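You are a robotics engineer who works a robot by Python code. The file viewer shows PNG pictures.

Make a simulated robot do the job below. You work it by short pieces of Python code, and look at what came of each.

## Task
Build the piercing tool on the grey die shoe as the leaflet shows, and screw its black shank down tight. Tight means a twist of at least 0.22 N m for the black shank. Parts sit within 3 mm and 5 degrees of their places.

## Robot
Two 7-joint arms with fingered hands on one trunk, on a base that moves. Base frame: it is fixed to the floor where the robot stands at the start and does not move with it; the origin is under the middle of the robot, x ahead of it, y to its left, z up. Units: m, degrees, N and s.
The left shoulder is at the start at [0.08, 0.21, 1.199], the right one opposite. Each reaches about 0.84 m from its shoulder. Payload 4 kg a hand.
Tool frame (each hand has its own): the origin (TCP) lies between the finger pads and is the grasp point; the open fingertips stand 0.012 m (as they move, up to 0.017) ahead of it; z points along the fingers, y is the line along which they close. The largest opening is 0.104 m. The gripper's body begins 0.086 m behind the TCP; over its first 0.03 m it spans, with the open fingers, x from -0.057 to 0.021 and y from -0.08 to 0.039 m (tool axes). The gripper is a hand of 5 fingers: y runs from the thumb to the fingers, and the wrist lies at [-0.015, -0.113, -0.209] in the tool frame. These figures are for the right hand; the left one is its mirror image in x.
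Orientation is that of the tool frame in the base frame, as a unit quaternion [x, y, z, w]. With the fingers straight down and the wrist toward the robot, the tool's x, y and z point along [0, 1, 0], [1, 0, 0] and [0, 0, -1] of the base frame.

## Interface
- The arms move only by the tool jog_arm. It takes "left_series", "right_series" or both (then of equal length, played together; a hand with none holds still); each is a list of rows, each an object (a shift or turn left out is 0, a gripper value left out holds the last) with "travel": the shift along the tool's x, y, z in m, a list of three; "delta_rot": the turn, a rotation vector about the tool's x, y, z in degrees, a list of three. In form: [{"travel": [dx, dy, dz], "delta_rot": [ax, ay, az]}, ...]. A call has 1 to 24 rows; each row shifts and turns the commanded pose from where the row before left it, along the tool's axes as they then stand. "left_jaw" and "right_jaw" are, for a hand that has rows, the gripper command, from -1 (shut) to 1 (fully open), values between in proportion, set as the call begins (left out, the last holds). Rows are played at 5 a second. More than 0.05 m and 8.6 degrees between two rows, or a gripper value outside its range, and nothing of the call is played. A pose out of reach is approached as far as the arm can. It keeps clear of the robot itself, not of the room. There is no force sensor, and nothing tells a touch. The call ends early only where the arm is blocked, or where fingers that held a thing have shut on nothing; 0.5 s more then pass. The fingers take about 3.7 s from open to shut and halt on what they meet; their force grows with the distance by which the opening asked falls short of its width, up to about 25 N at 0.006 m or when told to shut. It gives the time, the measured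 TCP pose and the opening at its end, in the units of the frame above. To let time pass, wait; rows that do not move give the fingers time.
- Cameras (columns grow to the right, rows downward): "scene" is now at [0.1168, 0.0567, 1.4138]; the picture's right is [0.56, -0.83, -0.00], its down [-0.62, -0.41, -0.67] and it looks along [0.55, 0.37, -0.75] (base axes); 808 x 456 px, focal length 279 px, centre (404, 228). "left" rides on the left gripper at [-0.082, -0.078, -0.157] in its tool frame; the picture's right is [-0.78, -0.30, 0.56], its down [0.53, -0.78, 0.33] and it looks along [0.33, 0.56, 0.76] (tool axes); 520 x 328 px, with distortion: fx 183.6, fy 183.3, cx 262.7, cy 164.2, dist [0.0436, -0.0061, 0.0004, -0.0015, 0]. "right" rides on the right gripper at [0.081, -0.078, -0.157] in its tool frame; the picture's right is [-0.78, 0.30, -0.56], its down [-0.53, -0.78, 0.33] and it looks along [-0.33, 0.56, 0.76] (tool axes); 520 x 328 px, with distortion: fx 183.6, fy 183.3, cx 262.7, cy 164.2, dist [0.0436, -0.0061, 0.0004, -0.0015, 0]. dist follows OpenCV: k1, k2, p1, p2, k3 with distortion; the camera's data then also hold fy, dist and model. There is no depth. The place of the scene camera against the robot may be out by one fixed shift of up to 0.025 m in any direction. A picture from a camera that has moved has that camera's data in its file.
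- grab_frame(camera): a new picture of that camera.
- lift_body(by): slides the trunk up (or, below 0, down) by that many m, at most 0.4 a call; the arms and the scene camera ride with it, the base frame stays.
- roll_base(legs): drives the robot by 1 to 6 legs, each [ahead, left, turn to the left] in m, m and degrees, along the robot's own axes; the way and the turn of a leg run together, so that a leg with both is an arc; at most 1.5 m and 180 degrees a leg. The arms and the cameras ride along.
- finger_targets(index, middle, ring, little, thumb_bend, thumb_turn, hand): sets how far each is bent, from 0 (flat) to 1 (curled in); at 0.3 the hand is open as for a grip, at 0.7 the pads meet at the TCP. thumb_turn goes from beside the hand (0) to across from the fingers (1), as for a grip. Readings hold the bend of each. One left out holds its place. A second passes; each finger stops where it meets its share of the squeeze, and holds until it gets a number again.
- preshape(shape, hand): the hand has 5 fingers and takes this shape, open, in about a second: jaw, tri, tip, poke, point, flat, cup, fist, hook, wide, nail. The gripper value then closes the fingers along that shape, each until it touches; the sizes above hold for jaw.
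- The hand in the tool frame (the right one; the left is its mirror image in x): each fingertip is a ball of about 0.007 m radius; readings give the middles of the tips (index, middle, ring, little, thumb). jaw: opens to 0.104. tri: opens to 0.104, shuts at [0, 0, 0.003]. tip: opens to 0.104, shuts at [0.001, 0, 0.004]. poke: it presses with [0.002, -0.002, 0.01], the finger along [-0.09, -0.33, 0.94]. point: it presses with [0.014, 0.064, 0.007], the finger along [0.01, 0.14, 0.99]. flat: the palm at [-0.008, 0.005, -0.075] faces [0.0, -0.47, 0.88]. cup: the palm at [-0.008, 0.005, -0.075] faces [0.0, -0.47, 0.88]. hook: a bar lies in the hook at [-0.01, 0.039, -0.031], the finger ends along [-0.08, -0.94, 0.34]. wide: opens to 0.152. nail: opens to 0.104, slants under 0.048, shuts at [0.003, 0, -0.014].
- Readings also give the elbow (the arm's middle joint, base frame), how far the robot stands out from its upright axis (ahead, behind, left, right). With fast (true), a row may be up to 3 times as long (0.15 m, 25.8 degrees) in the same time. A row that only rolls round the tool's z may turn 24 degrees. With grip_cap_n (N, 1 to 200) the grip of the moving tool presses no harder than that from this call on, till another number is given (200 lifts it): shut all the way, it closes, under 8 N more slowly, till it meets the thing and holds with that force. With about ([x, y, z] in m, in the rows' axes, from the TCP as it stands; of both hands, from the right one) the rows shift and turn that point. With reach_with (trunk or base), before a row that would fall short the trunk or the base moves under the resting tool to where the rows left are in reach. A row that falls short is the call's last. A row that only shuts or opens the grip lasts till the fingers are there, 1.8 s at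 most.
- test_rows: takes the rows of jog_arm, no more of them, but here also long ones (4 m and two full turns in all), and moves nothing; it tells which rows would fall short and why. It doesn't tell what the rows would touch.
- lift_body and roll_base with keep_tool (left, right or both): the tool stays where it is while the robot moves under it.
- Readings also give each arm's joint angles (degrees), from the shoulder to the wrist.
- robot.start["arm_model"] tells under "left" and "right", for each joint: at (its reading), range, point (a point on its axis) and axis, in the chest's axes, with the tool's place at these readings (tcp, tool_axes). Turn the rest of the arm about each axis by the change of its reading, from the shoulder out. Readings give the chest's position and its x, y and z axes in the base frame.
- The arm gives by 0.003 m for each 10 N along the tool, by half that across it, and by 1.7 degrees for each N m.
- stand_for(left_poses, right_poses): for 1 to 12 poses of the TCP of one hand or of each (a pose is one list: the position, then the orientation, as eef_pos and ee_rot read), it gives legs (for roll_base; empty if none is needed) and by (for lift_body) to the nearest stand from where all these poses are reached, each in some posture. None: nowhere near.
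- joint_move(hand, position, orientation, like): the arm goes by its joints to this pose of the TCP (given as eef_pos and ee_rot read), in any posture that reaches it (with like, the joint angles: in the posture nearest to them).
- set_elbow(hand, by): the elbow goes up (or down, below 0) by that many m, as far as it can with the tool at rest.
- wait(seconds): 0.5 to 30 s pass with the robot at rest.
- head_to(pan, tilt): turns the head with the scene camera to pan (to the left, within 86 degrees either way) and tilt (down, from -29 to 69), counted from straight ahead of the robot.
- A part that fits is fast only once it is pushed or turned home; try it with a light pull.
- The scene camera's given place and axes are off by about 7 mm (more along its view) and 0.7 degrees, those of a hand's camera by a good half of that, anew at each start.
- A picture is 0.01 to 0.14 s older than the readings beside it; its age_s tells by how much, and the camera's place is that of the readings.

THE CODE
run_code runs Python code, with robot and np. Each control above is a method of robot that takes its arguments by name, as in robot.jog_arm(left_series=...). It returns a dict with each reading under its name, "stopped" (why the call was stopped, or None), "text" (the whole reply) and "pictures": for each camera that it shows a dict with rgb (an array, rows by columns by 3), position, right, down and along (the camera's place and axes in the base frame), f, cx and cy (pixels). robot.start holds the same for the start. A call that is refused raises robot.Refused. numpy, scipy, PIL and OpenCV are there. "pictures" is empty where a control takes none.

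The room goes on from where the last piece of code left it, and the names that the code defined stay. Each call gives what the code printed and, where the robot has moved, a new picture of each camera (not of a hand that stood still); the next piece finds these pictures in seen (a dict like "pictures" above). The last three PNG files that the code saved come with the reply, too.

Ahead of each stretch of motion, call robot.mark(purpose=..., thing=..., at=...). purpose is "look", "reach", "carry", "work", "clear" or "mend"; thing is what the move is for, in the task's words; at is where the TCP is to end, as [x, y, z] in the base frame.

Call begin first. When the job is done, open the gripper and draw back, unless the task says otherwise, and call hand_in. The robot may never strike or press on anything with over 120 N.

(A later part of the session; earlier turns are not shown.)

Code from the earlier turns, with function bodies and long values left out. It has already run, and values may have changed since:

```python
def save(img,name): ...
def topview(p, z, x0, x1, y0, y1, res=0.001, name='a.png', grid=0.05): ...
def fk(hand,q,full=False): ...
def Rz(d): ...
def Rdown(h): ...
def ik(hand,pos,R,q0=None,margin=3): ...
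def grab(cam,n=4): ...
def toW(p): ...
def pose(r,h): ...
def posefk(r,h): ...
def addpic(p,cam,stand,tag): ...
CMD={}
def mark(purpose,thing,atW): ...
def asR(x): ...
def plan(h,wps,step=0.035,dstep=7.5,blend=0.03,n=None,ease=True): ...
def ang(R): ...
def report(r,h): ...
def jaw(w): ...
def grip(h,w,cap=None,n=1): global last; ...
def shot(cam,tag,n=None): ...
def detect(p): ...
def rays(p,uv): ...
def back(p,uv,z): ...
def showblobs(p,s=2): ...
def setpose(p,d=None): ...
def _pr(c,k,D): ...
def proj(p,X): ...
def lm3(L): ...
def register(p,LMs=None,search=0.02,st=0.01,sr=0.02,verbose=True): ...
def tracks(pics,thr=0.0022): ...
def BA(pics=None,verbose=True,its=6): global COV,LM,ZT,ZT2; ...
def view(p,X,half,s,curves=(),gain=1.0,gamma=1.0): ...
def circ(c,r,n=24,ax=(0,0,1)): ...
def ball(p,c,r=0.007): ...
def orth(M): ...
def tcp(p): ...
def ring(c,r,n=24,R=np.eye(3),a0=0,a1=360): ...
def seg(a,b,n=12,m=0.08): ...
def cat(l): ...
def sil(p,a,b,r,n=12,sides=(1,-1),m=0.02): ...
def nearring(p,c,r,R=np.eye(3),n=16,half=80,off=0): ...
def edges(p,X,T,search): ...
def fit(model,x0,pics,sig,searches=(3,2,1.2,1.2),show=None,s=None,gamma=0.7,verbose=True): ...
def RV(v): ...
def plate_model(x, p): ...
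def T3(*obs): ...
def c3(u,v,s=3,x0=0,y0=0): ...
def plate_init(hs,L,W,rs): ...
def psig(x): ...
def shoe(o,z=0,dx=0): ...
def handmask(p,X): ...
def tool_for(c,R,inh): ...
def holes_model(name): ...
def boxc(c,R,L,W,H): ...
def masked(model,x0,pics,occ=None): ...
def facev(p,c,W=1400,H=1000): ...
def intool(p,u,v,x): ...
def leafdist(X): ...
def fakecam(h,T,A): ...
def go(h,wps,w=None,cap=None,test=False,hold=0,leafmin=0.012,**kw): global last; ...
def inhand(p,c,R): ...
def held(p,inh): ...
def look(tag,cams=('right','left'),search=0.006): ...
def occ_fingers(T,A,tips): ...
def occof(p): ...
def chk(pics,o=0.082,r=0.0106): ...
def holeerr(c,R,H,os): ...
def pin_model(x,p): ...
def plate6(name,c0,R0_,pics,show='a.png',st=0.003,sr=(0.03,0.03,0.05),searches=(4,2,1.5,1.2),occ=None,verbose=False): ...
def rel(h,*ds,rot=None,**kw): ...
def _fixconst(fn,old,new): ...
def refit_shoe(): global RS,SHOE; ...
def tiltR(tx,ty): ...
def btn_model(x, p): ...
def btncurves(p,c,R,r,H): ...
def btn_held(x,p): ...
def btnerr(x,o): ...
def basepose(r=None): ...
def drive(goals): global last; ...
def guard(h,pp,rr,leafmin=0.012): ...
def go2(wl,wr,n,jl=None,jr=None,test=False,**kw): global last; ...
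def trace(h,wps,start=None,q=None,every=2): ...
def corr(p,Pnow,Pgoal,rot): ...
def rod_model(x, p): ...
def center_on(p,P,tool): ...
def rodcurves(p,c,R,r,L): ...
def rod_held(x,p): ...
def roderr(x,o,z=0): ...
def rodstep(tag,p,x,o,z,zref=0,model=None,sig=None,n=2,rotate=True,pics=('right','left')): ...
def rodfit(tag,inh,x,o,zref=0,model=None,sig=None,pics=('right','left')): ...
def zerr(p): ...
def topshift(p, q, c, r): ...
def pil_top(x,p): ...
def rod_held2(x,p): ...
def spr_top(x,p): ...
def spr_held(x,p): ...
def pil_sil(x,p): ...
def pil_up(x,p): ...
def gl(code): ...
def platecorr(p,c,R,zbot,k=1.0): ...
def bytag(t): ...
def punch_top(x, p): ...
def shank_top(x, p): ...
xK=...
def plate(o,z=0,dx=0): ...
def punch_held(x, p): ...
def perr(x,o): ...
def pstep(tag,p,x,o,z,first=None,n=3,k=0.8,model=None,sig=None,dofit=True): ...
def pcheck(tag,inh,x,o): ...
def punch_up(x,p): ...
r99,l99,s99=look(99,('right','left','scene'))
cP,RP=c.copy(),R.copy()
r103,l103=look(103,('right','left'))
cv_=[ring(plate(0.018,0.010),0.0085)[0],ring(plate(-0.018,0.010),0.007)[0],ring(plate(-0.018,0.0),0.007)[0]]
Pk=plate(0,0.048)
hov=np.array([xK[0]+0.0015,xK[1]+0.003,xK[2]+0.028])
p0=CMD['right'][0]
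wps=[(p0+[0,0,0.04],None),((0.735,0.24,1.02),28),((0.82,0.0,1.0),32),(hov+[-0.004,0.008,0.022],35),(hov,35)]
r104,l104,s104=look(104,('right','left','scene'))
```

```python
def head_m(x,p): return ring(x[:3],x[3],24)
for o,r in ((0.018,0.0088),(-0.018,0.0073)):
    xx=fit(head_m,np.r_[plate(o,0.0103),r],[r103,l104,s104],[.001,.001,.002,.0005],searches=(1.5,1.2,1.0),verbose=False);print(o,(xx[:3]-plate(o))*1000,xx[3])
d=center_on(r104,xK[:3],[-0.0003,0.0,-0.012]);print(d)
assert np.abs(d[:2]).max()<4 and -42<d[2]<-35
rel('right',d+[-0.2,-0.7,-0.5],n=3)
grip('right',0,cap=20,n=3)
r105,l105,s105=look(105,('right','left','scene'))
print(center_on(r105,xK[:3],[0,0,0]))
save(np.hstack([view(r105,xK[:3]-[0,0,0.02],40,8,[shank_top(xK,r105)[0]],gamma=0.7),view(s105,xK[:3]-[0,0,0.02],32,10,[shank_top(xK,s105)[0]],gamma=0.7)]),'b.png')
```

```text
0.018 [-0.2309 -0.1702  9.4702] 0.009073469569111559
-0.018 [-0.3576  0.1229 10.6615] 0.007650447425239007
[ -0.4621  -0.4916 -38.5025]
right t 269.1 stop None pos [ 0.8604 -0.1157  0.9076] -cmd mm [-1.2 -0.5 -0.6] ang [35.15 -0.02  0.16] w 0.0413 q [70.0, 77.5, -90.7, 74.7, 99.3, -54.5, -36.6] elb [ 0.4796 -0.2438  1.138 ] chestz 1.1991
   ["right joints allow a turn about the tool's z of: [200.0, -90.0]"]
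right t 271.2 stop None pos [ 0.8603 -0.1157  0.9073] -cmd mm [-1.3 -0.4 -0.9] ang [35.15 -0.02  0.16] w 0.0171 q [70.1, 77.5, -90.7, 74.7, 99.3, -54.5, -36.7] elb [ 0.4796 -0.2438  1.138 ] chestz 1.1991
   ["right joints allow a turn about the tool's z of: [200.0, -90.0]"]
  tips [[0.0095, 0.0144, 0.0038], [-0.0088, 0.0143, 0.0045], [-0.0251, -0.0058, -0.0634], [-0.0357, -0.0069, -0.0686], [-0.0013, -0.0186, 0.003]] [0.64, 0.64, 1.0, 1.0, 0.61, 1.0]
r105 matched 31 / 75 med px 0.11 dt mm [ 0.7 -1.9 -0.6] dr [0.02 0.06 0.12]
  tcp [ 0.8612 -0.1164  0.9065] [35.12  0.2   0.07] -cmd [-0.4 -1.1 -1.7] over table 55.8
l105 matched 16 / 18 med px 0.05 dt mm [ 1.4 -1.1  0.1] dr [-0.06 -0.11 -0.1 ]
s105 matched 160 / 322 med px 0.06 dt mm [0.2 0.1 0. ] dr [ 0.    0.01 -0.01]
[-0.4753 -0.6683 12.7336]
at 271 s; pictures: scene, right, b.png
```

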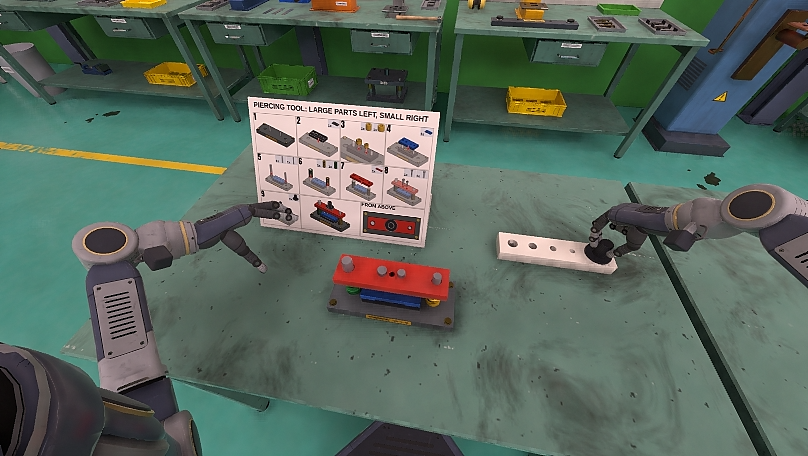

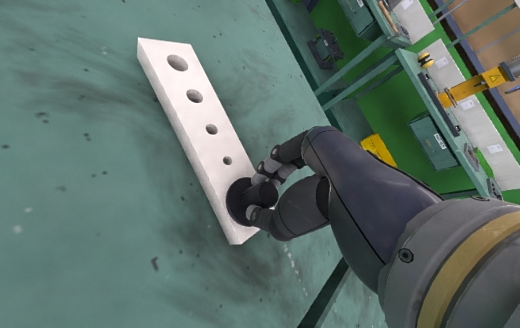

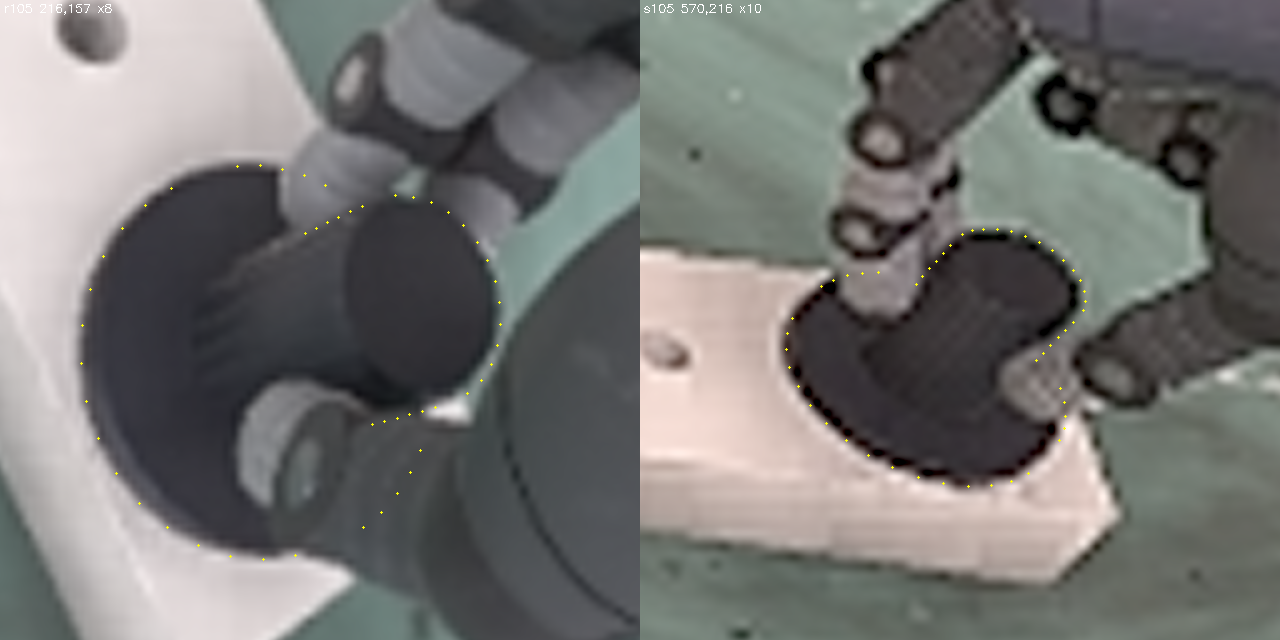

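```python
inK=inhand(r105,xK[:3],np.eye(3))
p0=CMD['right'][0]+[0,0,0.032]
hov=plate(0,0.062)
wps=[(p0+[-0.006,0.006,0.025],38),((0.775,0.04,1.045),85),((0.712,0.275,1.055),150),(hov,165)]
trace('right',wps,start=[p0,Rdown(35)])
old=CMD['right'];CMD['right']=[p0,Rdown(35)];rows,end,(pp,rr)=plan('right',wps,step=0.035,dstep=8);guard('right',pp,rr,0.05);CMD['right']=old
print(len(rows))
print(robot.test_rows(right_series=[{'travel':[0,0,-0.032],'delta_rot':[0,0,0]}]+rows)['text'])
```

```text
[ 0.8568 -0.1091  0.9553] 37.53 [ 70.  82. -88.  77. 102. -59. -36.] elb [ 0.481 -0.249  1.158] 0.0
[ 0.8319 -0.0653  0.9887] 51.84 [ 69.  84. -84.  81. 108. -67. -43.] elb [ 0.487 -0.248  1.168] 0.0
[ 0.8068 -0.0189  1.0135] 66.44 [ 66.  86. -81.  85. 113. -74. -49.] elb [ 0.501 -0.244  1.175] 0.0
[0.782  0.0275 1.0379] 81.04 [ 61.  88. -78.  87. 117. -80. -54.] elb [ 0.525 -0.234  1.185] 0.0
[0.7647 0.0785 1.0466] 95.64 [ 54.  89. -77.  87. 120. -84. -59.] elb [ 0.56  -0.214  1.188] 0.0
[0.7505 0.1313 1.0489] 110.24 [ 44.  89. -77.  85. 122. -88. -65.] elb [ 0.601 -0.182  1.191] 0.0
[0.7364 0.1841 1.0511] 124.85 [ 32.  90. -77.  81. 123. -91. -71.] elb [ 0.64  -0.137  1.194] 0.0
[0.7222 0.2368 1.0534] 139.45 [ 20.  91. -78.  75. 124. -96. -77.] elb [ 0.671 -0.08   1.199] 0.0
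[0.7081 0.2874 1.0437] 154.05 [   7.   90.  -79.   67.  124. -100.  -86.] elb [ 0.69  -0.016  1.198] 0.0
[0.6977 0.3215 1.0155] 165.0 [  -2.   88.  -82.   61.  122. -102.  -95.] elb [0.695 0.032 1.188] 0.0
18
every row is in reach
right fingertips at the last pose, as now bent (base frame): [[0.53, 0.533, 1.011], [0.528, 0.551, 1.011], [0.546, 0.568, 1.079], [0.546, 0.579, 1.083], [0.562, 0.545, 1.012]]
at 271 s; pictures: scene
```

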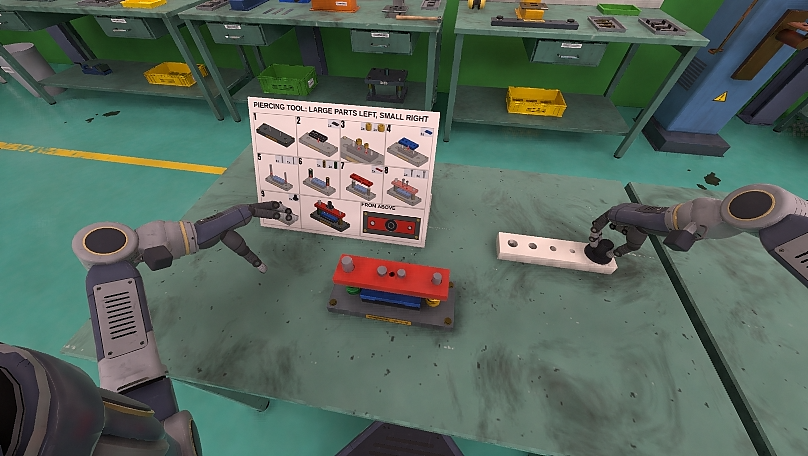

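```python
mark('carry','black shank',plate(0,0.048))
rel('right',[0,0,32],n=4,ease=False)
go('right',wps,step=0.035,dstep=8)
r106,l106,s106=look(106,('right','left','scene'))
T_,A_=tcp(r106)
save(np.hstack([view(r106,T_-[0,0,0.03],46,6,gamma=0.7)[:552,:552],view(l106,T_-[0,0,0.035],46,6,gamma=0.7)[:552,:552],view(s106,T_-[0,0,0.035],34.5,8,gamma=0.7)[:552,:552]]),'b.png')
```

```text
right t 272.5 stop None pos [ 0.8608 -0.1179  0.9395] -cmd mm [-0.8 -2.6 -0.7] ang [35.15 -0.02  0.16] w 0.0159 q [70.3, 80.5, -87.9, 76.0, 100.3, -57.9, -34.6] elb [ 0.4762 -0.2446  1.1441] chestz 1.1991
   ["right joints allow a turn about the tool's z of: [200.0, -90.0]"]
right t 277.1 stop None pos [0.6973 0.3214 1.0149] -cmd mm [-0.4 -0.1 -0.6] ang [164.64   0.21  -0.15] w 0.0159 q [-1.0, 88.3, -81.1, 62.5, 121.5, -101.9, -94.7] elb [0.695  0.0264 1.1893] chestz 1.1988
   ["right joints allow a turn about the tool's z of: [120.0, -80.0]"]
r106 matched 37 / 81 med px 0.08 dt mm [ 1.7  0.4 -0.4] dr [-0.01 -0.   -0.01]
  tcp [0.6993 0.3204 1.0156] [164.74   0.3   -0.04] -cmd [ 1.6 -1.1  0.1] over table 165.0
l106 matched 17 / 18 med px 0.05 dt mm [ 1.8 -0.1 -0.3] dr [ 0.   -0.07 -0.06]
s106 matched 126 / 258 med px 0.06 dt mm [-0.  -0.1 -0.1] dr [ 0.01 -0.01  0.  ]
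at 277 s; pictures: scene, right, b.png
```

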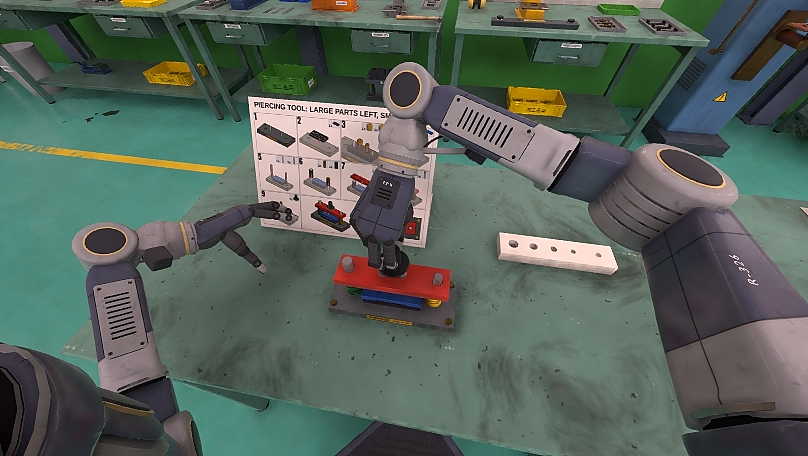

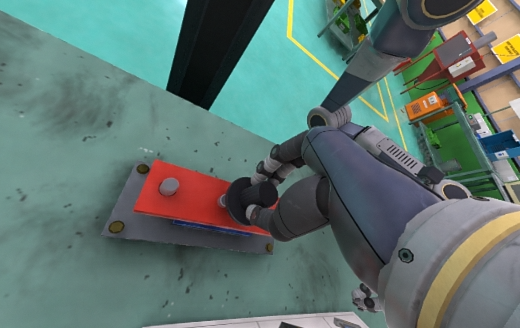

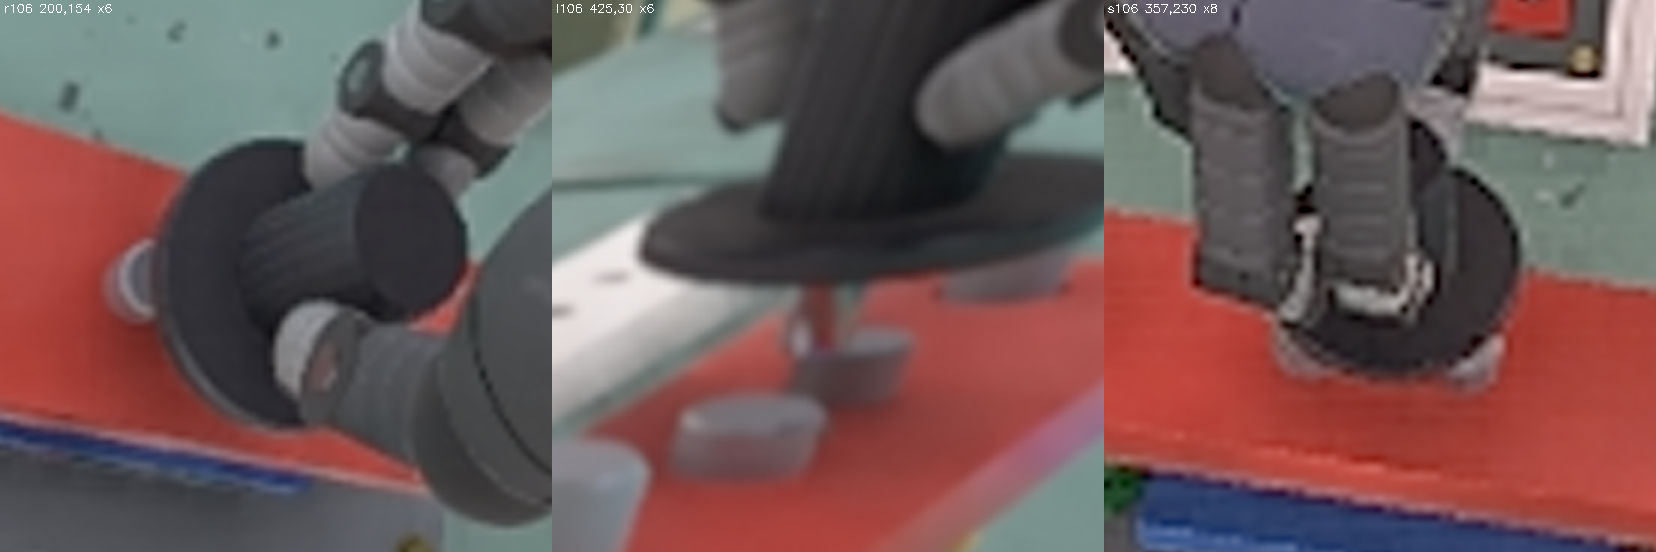

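```python
def occ_all(p0):
    T,A=tcp(p0);tips=np.array(p0['read']['right_fingertips'])
    caps=[(tips[4],tips[4]+[0,-0.016,-0.02],0.0105),(tips[4]+[0,-0.016,-0.02],np.array([0,-0.045,-0.1]),0.016)]
    for i in (0,1): caps+=[(tips[i],tips[i]+[0,0.018,-0.012],0.0095),(tips[i]+[0,0.018,-0.012],tips[i]+[0,0.032,-0.035],0.0105),(tips[i]+[0,0.032,-0.035],tips[i]+[0,0.02,-0.08],0.012)]
    for i in (2,3): caps+=[(tips[i],tips[i]+[0,0.02,0.022],0.011),(tips[i]+[0,0.02,0.022],tips[i]+[0,0.045,-0.01],0.012)]
    def occ(p,X):
        m=np.zeros(len(X),bool);o=p['position'];D=X-o;Ln=np.linalg.norm(D,axis=1);D=D/Ln[:,None]
        for a,b,r in caps:
            for t in np.linspace(0,1,8):
                c=T+A@(a+(b-a)*t)-o;s=D@c;m|=(np.linalg.norm(c-D*s[:,None],axis=1)<r)&(s<Ln+0.004)
        uv=proj(p,X);H,W=p['flt'].shape[:2]
        return m|(uv[:,0]>W-4)|(uv[:,1]<4)
    return occ
def shank_m(x,p):
    R=tiltR(x[3],x[4]);c=x[:3];z=R[:,2];f_=c-z*x[6]
    l=[nearring(p,f_-z*x[8],x[7]-0.0004,R,30,85),nearring(p,f_,x[7]-0.0004,R,8,25,120),nearring(p,f_,x[7]-0.0004,R,8,25,-120)]
    if p['cam']=='right': l+=[nearring(p,c,x[5],R,14,85,180)]
    if p['cam']=='left': l+=[sil(p,c,c-z*x[6]*0.85,x[5],12,m=0.05),nearring(p,c,x[5],R,10,85,180)]
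    return cat(l)
STUD=0.020
def kerr(x):
    z=tiltR(*x[3:5])[:,2];fl=x[:3]-z*(x[6]+x[8]);tip=fl-z*STUD
    print('  tip-hole',np.round((tip-plate(0))*1000,2),'flange over plate',round((fl[2]-cP[2])*1000,2),'top',np.round((x[:3]-plate(0))*1000,2),'tilt',np.degrees(x[3:5]).round(2));return tip
c_,R_=held(r106,inK);ax=R_[:,2]
x0=np.r_[c_,-ax[1],ax[0],xK[5:]];kerr(x0)
ps=[r106,l106,s106]
x=fit(masked(shank_m,x0,ps,occ_all(r106)),x0,ps,[.002,.002,.002,.03,.03,.0005,.001,.0005,.001],searches=(3,2,1.5,1.2),show='a.png');kerr(x)
print(inhand(r106,x[:3],np.eye(3))[0]*1000,inK[0]*1000)
def studc(x,p):
    z=tiltR(*x[3:5])[:,2];fl=x[:3]-z*(x[6]+x[8]);return [ring(fl-z*STUD,0.005)[0],sil(p,fl,fl-z*STUD,0.005,10)[0],ring(plate(0),0.005)[0]]
save(np.hstack([view(l106,plate(0,0.015),24,14,studc(x,l106)),view(l106,plate(0,0.015),24,14)]),'b.png')
```

```text
tip-hole [ 2.53 -0.64 15.38] flange over plate 35.38 top [ 2.37 -1.13 74.84] tilt [ 0.48 -0.16]
 x [ 699.01  320.26 1028.77  -27.96   -8.56   12.77   35.9    27.54    5.09] 
 sd [0.16 0.25 0.12 8.18 5.03 0.16 0.25 0.13 0.41] med px [0.18, 0.21, 0.15]
  tip-hole [ 1.81 -2.94 14.28] flange over plate 34.27 top [ 1.29 -1.23 75.24] tilt [-1.6  -0.49]
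[  0.153    0.2552 -13.1375] [ -0.2276  -0.7592 -12.7354]
at 277 s; pictures: a.png, b.png
```

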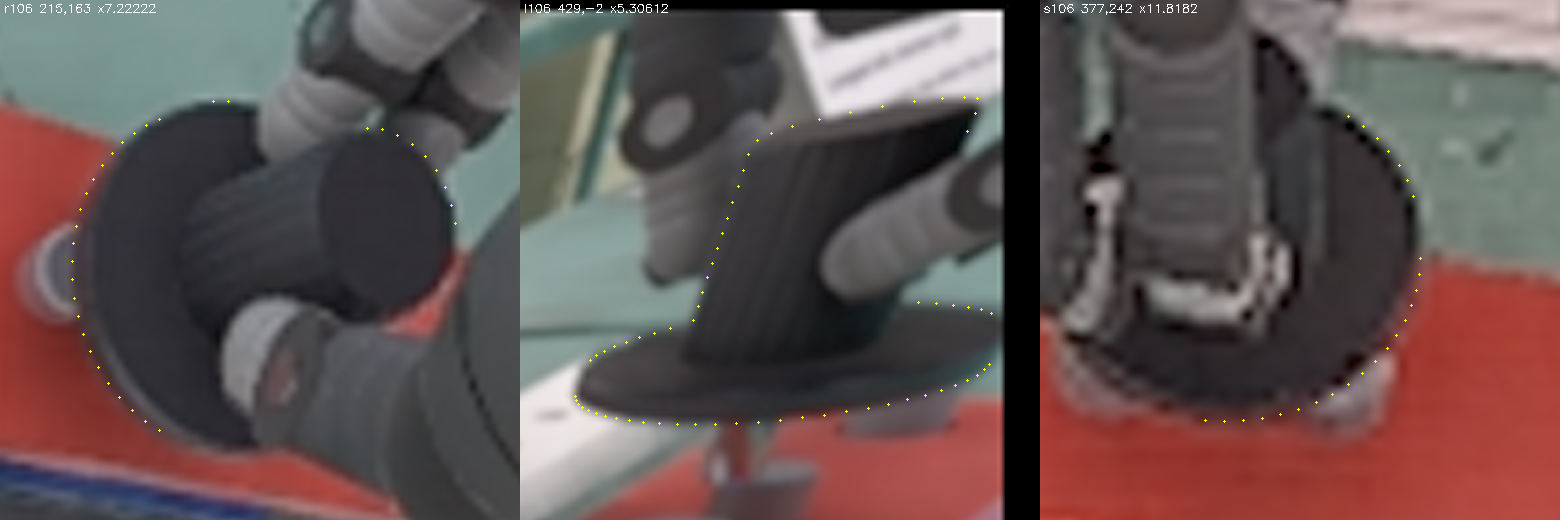

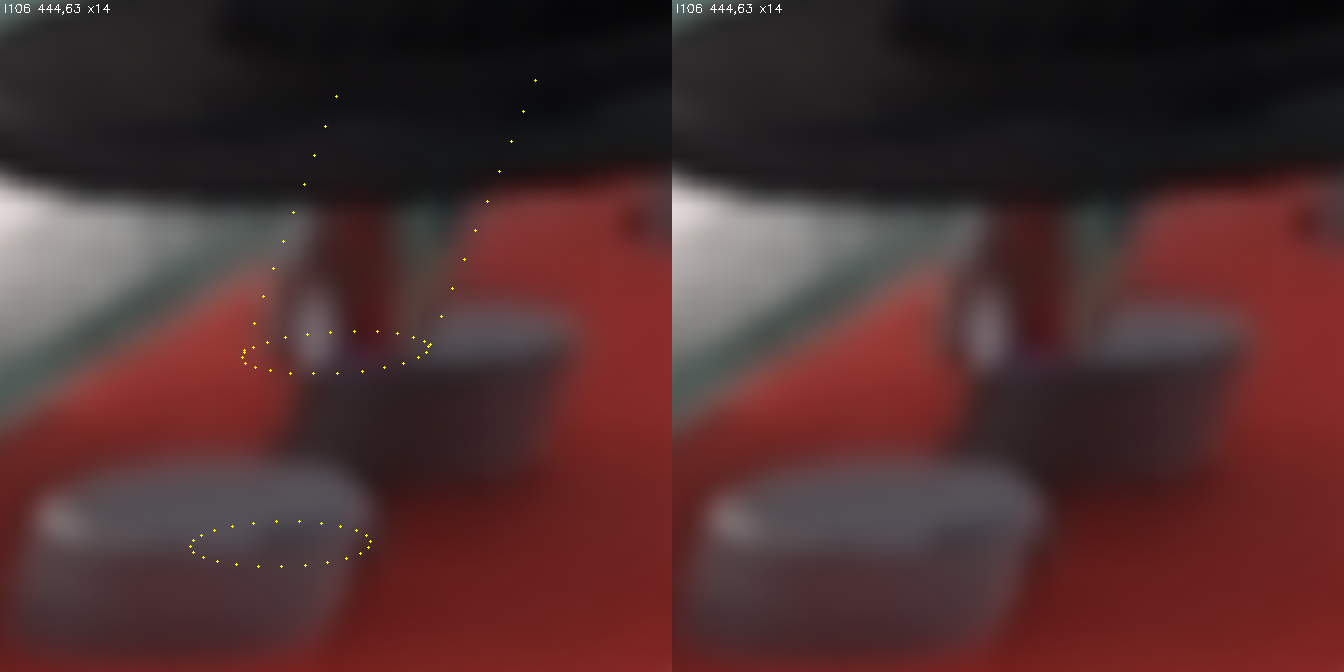

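```python
def shank_r(x,p):
    R=tiltR(x[3],x[4]);c=x[:3];z=R[:,2];f_=c-z*x[6]
    if p['cam']!='right': return shank_m(x,p)
    l=[nearring(p,f_-z*x[8],x[7]-0.0004,R,30,70,-15),nearring(p,f_,x[7]-0.0004,R,8,12,-105),nearring(p,c,x[5],R,20,70,190),sil(p,c,c-z*0.014,x[5],6,sides=(1,))]
    return cat(l)
# shape from the pictures in which it lay flat on the rack
ps=[r105,r104,bytag('r59'),bytag('r7'),bytag('r1')]
xr=fit(shank_r,np.r_[xK[:3],0,0,0.0128,0.0355,0.0275,0.005],ps,[.001,.001,.001,0,0,.0005,.001,.0005,.0003],searches=(2,1.5,1.2),show='b.png')
x5=fit(shank_r,xr,[r105],[.001,.001,.0003,.03,.03,0,0,0,0],searches=(2,1.5,1.2))
in5=inhand(r105,x5[:3],tiltR(*x5[3:5]));c_,R_=held(r106,in5);ax=R_[:,2];x0=np.r_[c_,-ax[1],ax[0],xr[5:]];kerr(x0)
x6=fit(shank_r,x0,[r106],[.001,.001,.0003,.03,.03,0,0,0,0],searches=(2,1.5,1.2));kerr(x6)
uv=proj(r106,x6[:3]-[0,0,0.02])[0]
save(np.hstack([view(r105,uv,36,10,[shank_r(x5,r105)[0]],gamma=0.6),view(r106,uv,36,10,[shank_r(x0,r106)[0]],gamma=0.6)]),'a.png')
```

```text
x [ 860.72 -116.86  919.66    0.      0.     13.05   36.15   27.88    3.67] 
 sd [0.09 0.08 0.22 0.   0.   0.11 0.45 0.09 0.48] med px [0.19, 0.16, 0.14, 0.21, 0.11]
 x [ 860.38 -116.59  919.84    2.87   -8.26   13.05   36.15   27.88    3.67] 
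 sd [0.4  0.17 0.38 5.44 9.15 0.   0.   0.   0.  ] med px [0.1]
  tip-hole [ 1.97 -0.93 15.64] flange over plate 35.64 top [ 2.25 -1.7  75.45] tilt [0.74 0.27]
 x [ 700.08  318.61 1030.03   10.37    0.34   13.05   36.15   27.88    3.67] 
 sd [ 0.3   0.5   0.54 11.36  5.29  0.    0.    0.    0.  ] med px [0.06]
  tip-hole [ 2.34 -2.26 16.69] flange over plate 36.69 top [ 2.36 -2.88 76.5 ] tilt [0.59 0.02]
at 277 s; pictures: b.png, a.png
```

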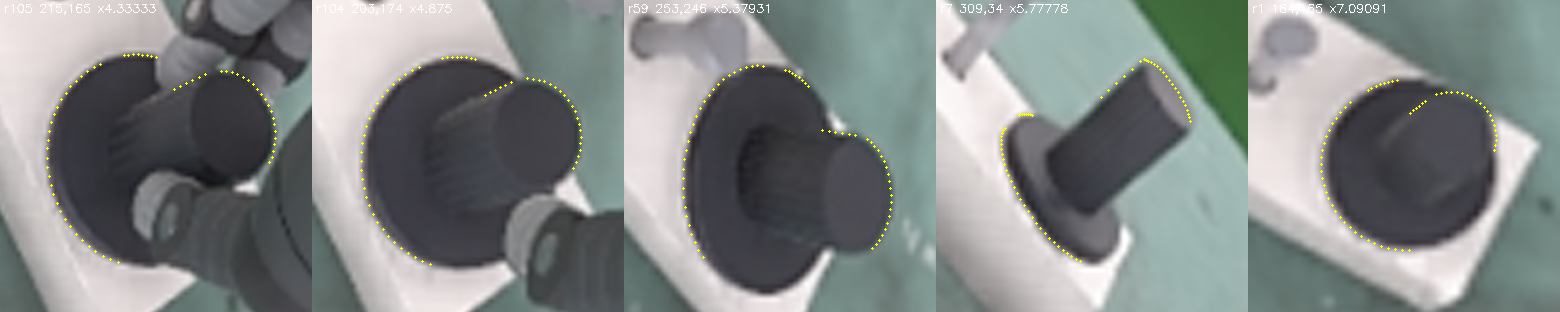

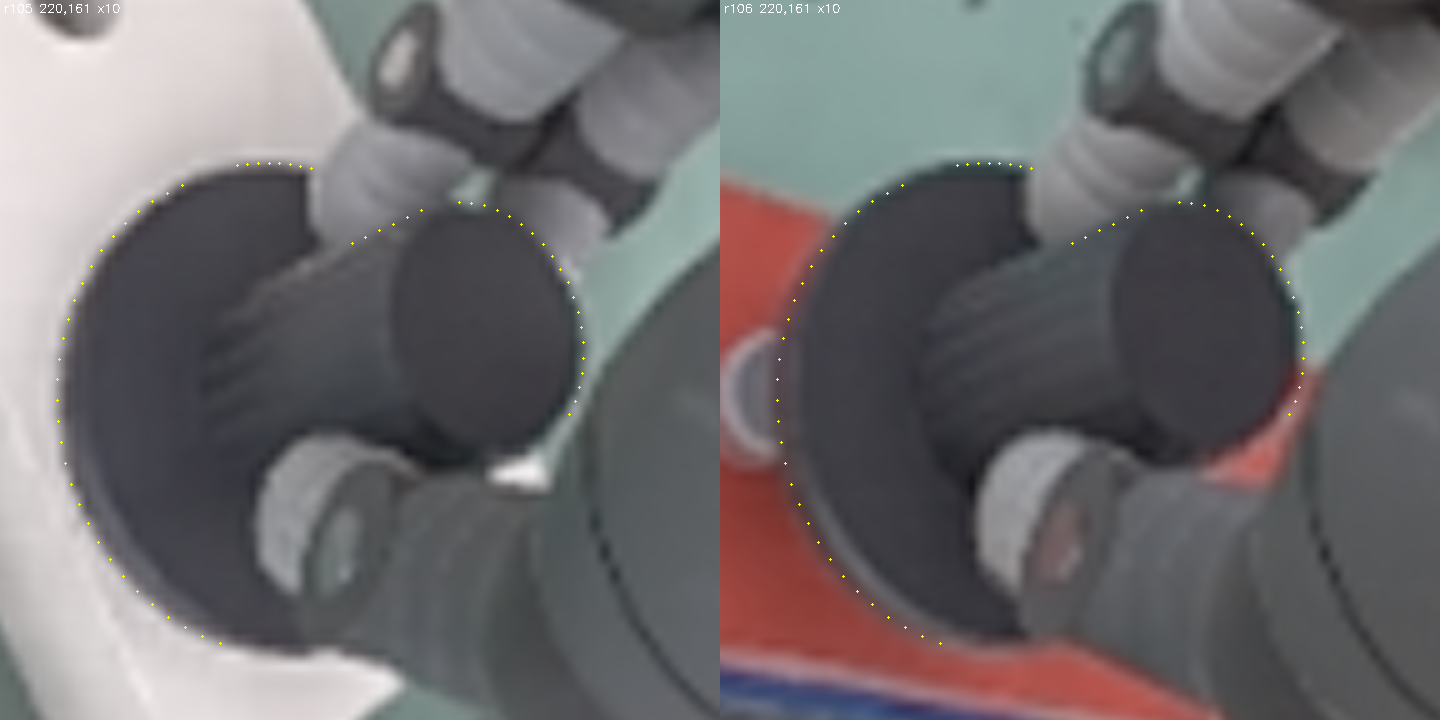

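```python
def plate_xy(p,show='a.png'):
    def m0(x,p):
        c=x[:3];R=Rz(np.degrees(x[3]))@RP;L,W,H=0.104,0.028,0.018
        cs=[c+R@np.array(v) for v in([W,L,0],[-W,L,0],[-W,-L,0],[W,-L,0])];v=RP.T@(p['position']-cP);l=[]
        for i,dd in enumerate([v[1]-L,-v[0]-W,-v[1]-L,v[0]-W]):
            o=np.array([0,0,-H if dd>0 else 0]);X,T=seg(cs[i]+o,cs[(i+1)%4]+o,10 if i%2==0 else 24)
            n=np.cross(T,p['position']-X);l.append((X+x[4]*n/np.linalg.norm(n,axis=1)[:,None],T))
        return cat(l)
    x0=np.r_[cP,0,0.0003];T,A=tcp(p);oc=occ_all(p)
    def occ(p,X):
        uv=proj(p,X);u0=proj(p,T-[0,0,0.024])[0];return oc(p,X)|(np.linalg.norm(uv-u0,axis=1)<29)
    x=fit(masked(m0,x0,[p],occ),x0,[p],[.002,.002,0,.005,.0002],searches=(2,1.5,1.2),show=show,verbose=False);print('  plate in',p['tag'],np.round((x[:3]-cP)*1000,2),round(np.degrees(x[3]),2),round(x[4]*1000,2));return x[:3]-cP
for p in (r99,r103,r106): dp=plate_xy(p)
ps=[r106,l106,s106]
x=fit(masked(shank_r,x0,ps,lambda p,X:occ_all(r106)(p,X)&(p['cam']!='right')),x0,ps,[.001,.001,.001,.004,.004,.0003,.0005,.0003,.0005],searches=(2,1.5,1.2),show='b.png');kerr(x)
```

```text
plate in r99 [0.13 0.32 0.  ] -0.01 -0.26
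  plate in r103 [-0.17  0.32  0.  ] -0.08 -0.23
  plate in r106 [ 0.49 -0.08  0.  ] 0.1 -0.04
 x [ 699.11  319.97 1028.79  -19.57   -6.99   12.89   35.71   27.5     5.48] 
 sd [0.16 0.21 0.13 7.67 4.88 0.13 0.22 0.11 0.37] med px [0.15, 0.24, 0.16]
  tip-hole [ 1.82 -2.72 14.09] flange over plate 34.09 top [ 1.39 -1.53 75.26] tilt [-1.12 -0.4 ]
at 277 s; pictures: a.png, b.png
```

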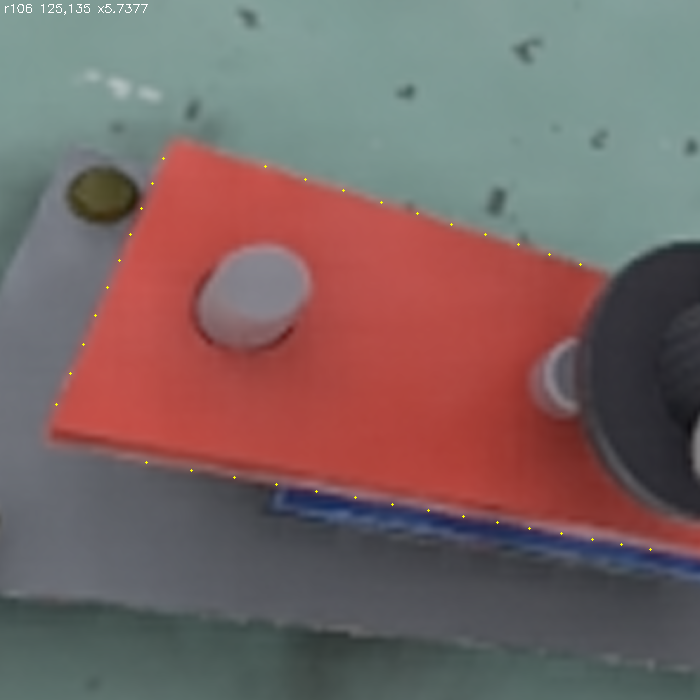

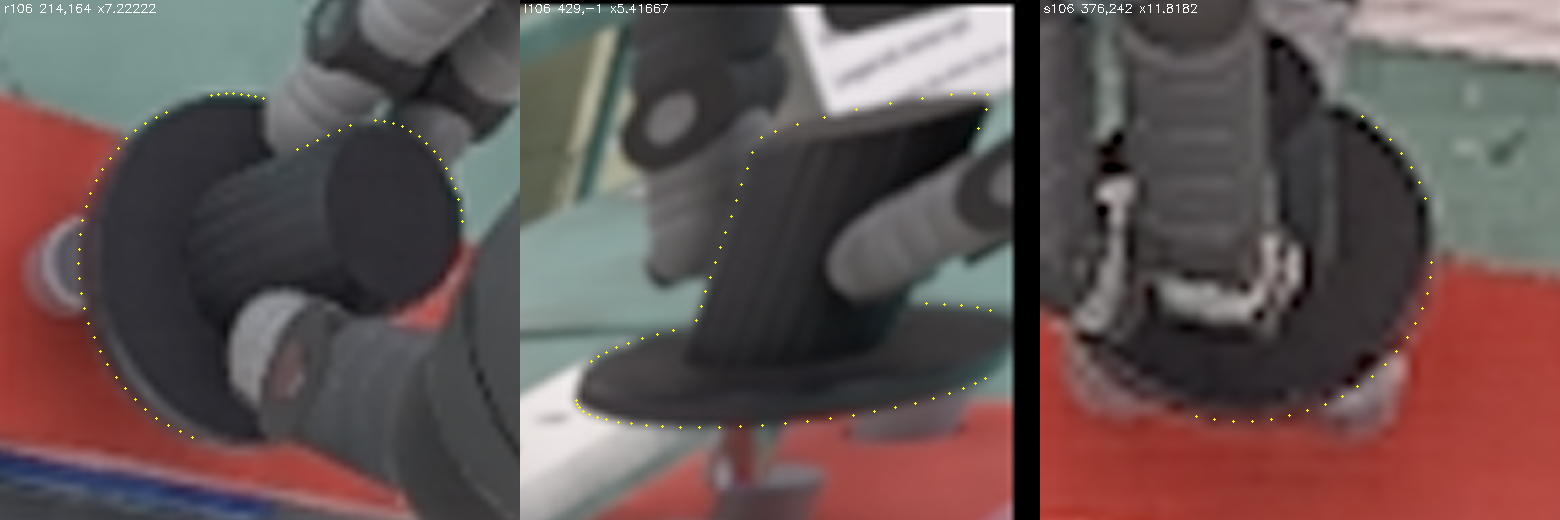

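```python
inK=inhand(r105,xr[:3],np.eye(3))
def kcheck(tag,dofit=True):
    ps=look(tag,('right','left','scene'));p=ps[0]
    c_,R_=held(p,inK);ax=R_[:,2];x0=np.r_[c_,-ax[1],ax[0],0.0129,0.0357,0.0276,0.0048];print(' pred');kerr(x0);print('  zerr',round(zerr(p),2))
    x=x0
    if dofit:
        x=fit(masked(shank_r,x0,ps[:2],lambda q,X:occ_all(p)(q,X)&(q['cam']!='right')),x0,ps[:2],[.001,.001,.002,.004,.004,.0002,.0003,.0002,.0003],searches=(2.5,1.5,1.2),show='a.png',verbose=False);print(' fit');kerr(x)
    save(np.hstack([view(ps[1],plate(0,0.015),30,11,studc(x,ps[1])),view(ps[1],plate(0,0.015),30,11,gamma=0.7)]),'b.png')
    return ps,x
rel('right',[-1.5,1.3,-6],[0,0,-7.5],n=4)
(r107,l107,s107),x=kcheck(107);plate_xy(r107,None)
```

```text
right t 278.3 stop None pos [0.6979 0.322  1.0021] -cmd mm [ 1.6 -0.8  0.1] ang [164.64   0.15  -0.05] w 0.0159 q [-1.3, 86.8, -81.6, 62.5, 120.3, -100.9, -95.2] elb [0.6957 0.0246 1.1814] chestz 1.1988
   ["right joints allow a turn about the tool's z of: [250.0, -80.0]"]
r107 matched 36 / 79 med px 0.07 dt mm [ 1.1 -0.1 -0.2] dr [ 0.04 -0.04 -0.05]
  tcp [0.6979 0.3227 1.0024] [164.68   0.25  -0.08] -cmd [ 1.7 -0.1  0.4] over table 151.7
l107 matched 17 / 18 med px 0.07 dt mm [ 1.7 -0.1 -0.2] dr [ 0.01 -0.07 -0.06]
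s107 matched 124 / 256 med px 0.06 dt mm [-0.1 -0.1 -0. ] dr [ 0.02 -0.01 -0.  ]
 pred
  tip-hole [1.07 1.53 1.54] flange over plate 21.54 top [ 0.86  1.07 62.04] tilt [ 0.44 -0.2 ]
  zerr 0.37
 fit
  tip-hole [ 0.56 -0.64  1.1 ] flange over plate 21.1 top [ 0.07  0.86 62.01] tilt [-1.41 -0.45]
  plate in r107 [ 0.34 -0.09  0.  ] 0.09 -0.08
at 278 s; pictures: scene, right, a.png, b.png
```

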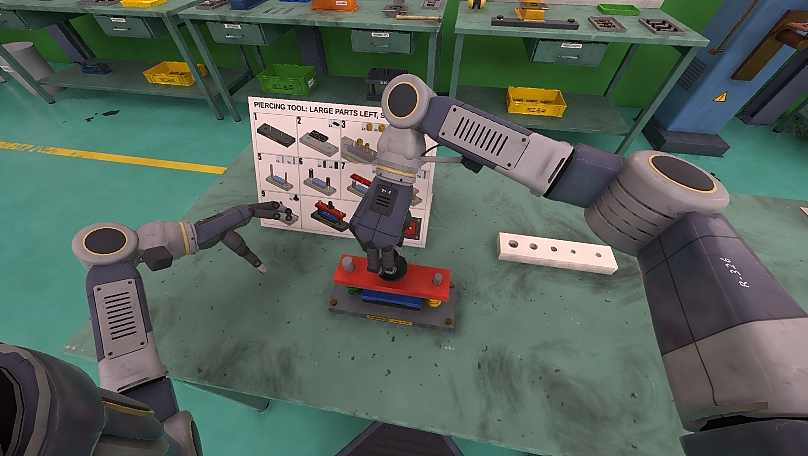

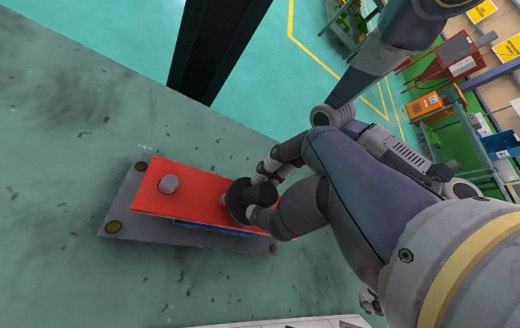

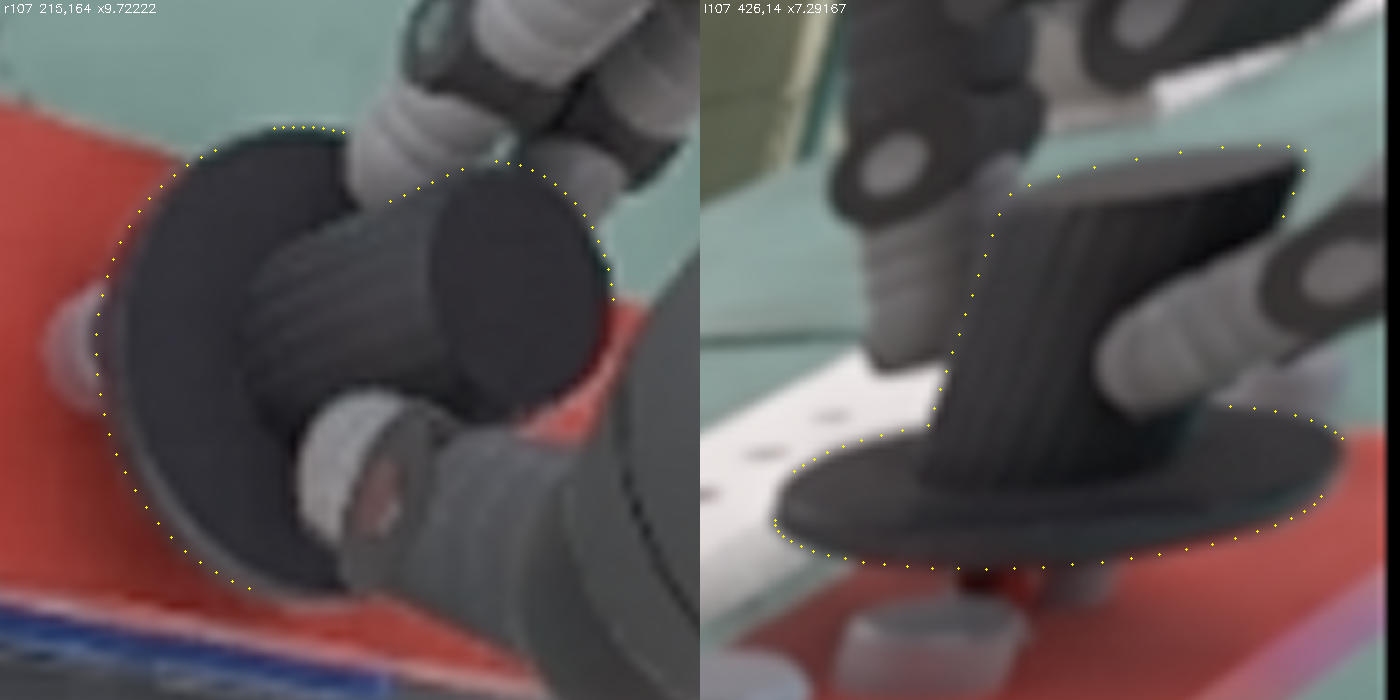

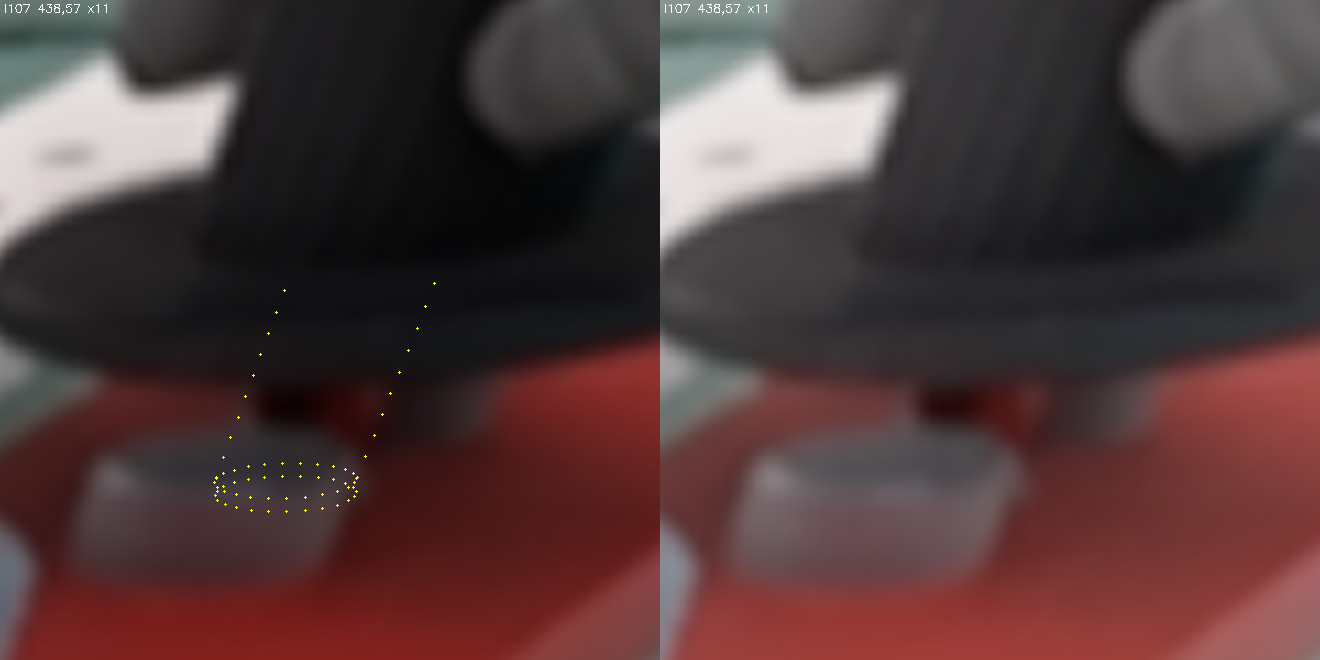

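```python
rel('right',[-0.3,-0.7,-1.0],[0,0,-5],n=4)
(r108,l108,s108),x=kcheck(108);plate_xy(r108,None)
```

```text
right t 279.3 stop None pos [0.6958 0.3215 0.9981] -cmd mm [-0.1 -0.6  2.1] ang [164.48   0.41  -0.05] w 0.0159 q [-1.0, 86.2, -81.7, 63.0, 119.8, -100.5, -95.4] elb [0.6912 0.0249 1.1745] chestz 1.1989
   ["right joints allow a turn about the tool's z of: [250.0, -80.0]"]
r108 matched 36 / 78 med px 0.08 dt mm [ 1.6 -0.   0. ] dr [-0.05 -0.03 -0.  ]
  tcp [0.6974 0.3215 0.9976] [164.64   0.42  -0.03] -cmd [ 1.5 -0.6  1.6] over table 147.0
l108 matched 16 / 18 med px 0.06 dt mm [ 1.8 -0.2 -0.3] dr [ 0.   -0.06 -0.05]
s108 matched 121 / 258 med px 0.06 dt mm [-0.1  0.  -0.1] dr [ 0.01 -0.02 -0.01]
 pred
  tip-hole [ 0.51  0.48 -3.22] flange over plate 16.78 top [ 0.36 -0.16 57.28] tilt [ 0.6  -0.15]
  zerr 1.61
 fit
  tip-hole [-0.22 -0.47 -3.81] flange over plate 16.19 top [-0.13 -1.03 57.68] tilt [0.51 0.08]
  plate in r108 [ 0.3  -0.39  0.  ] 0.2 -0.13
at 279 s; pictures: scene, right, a.png, b.png
```

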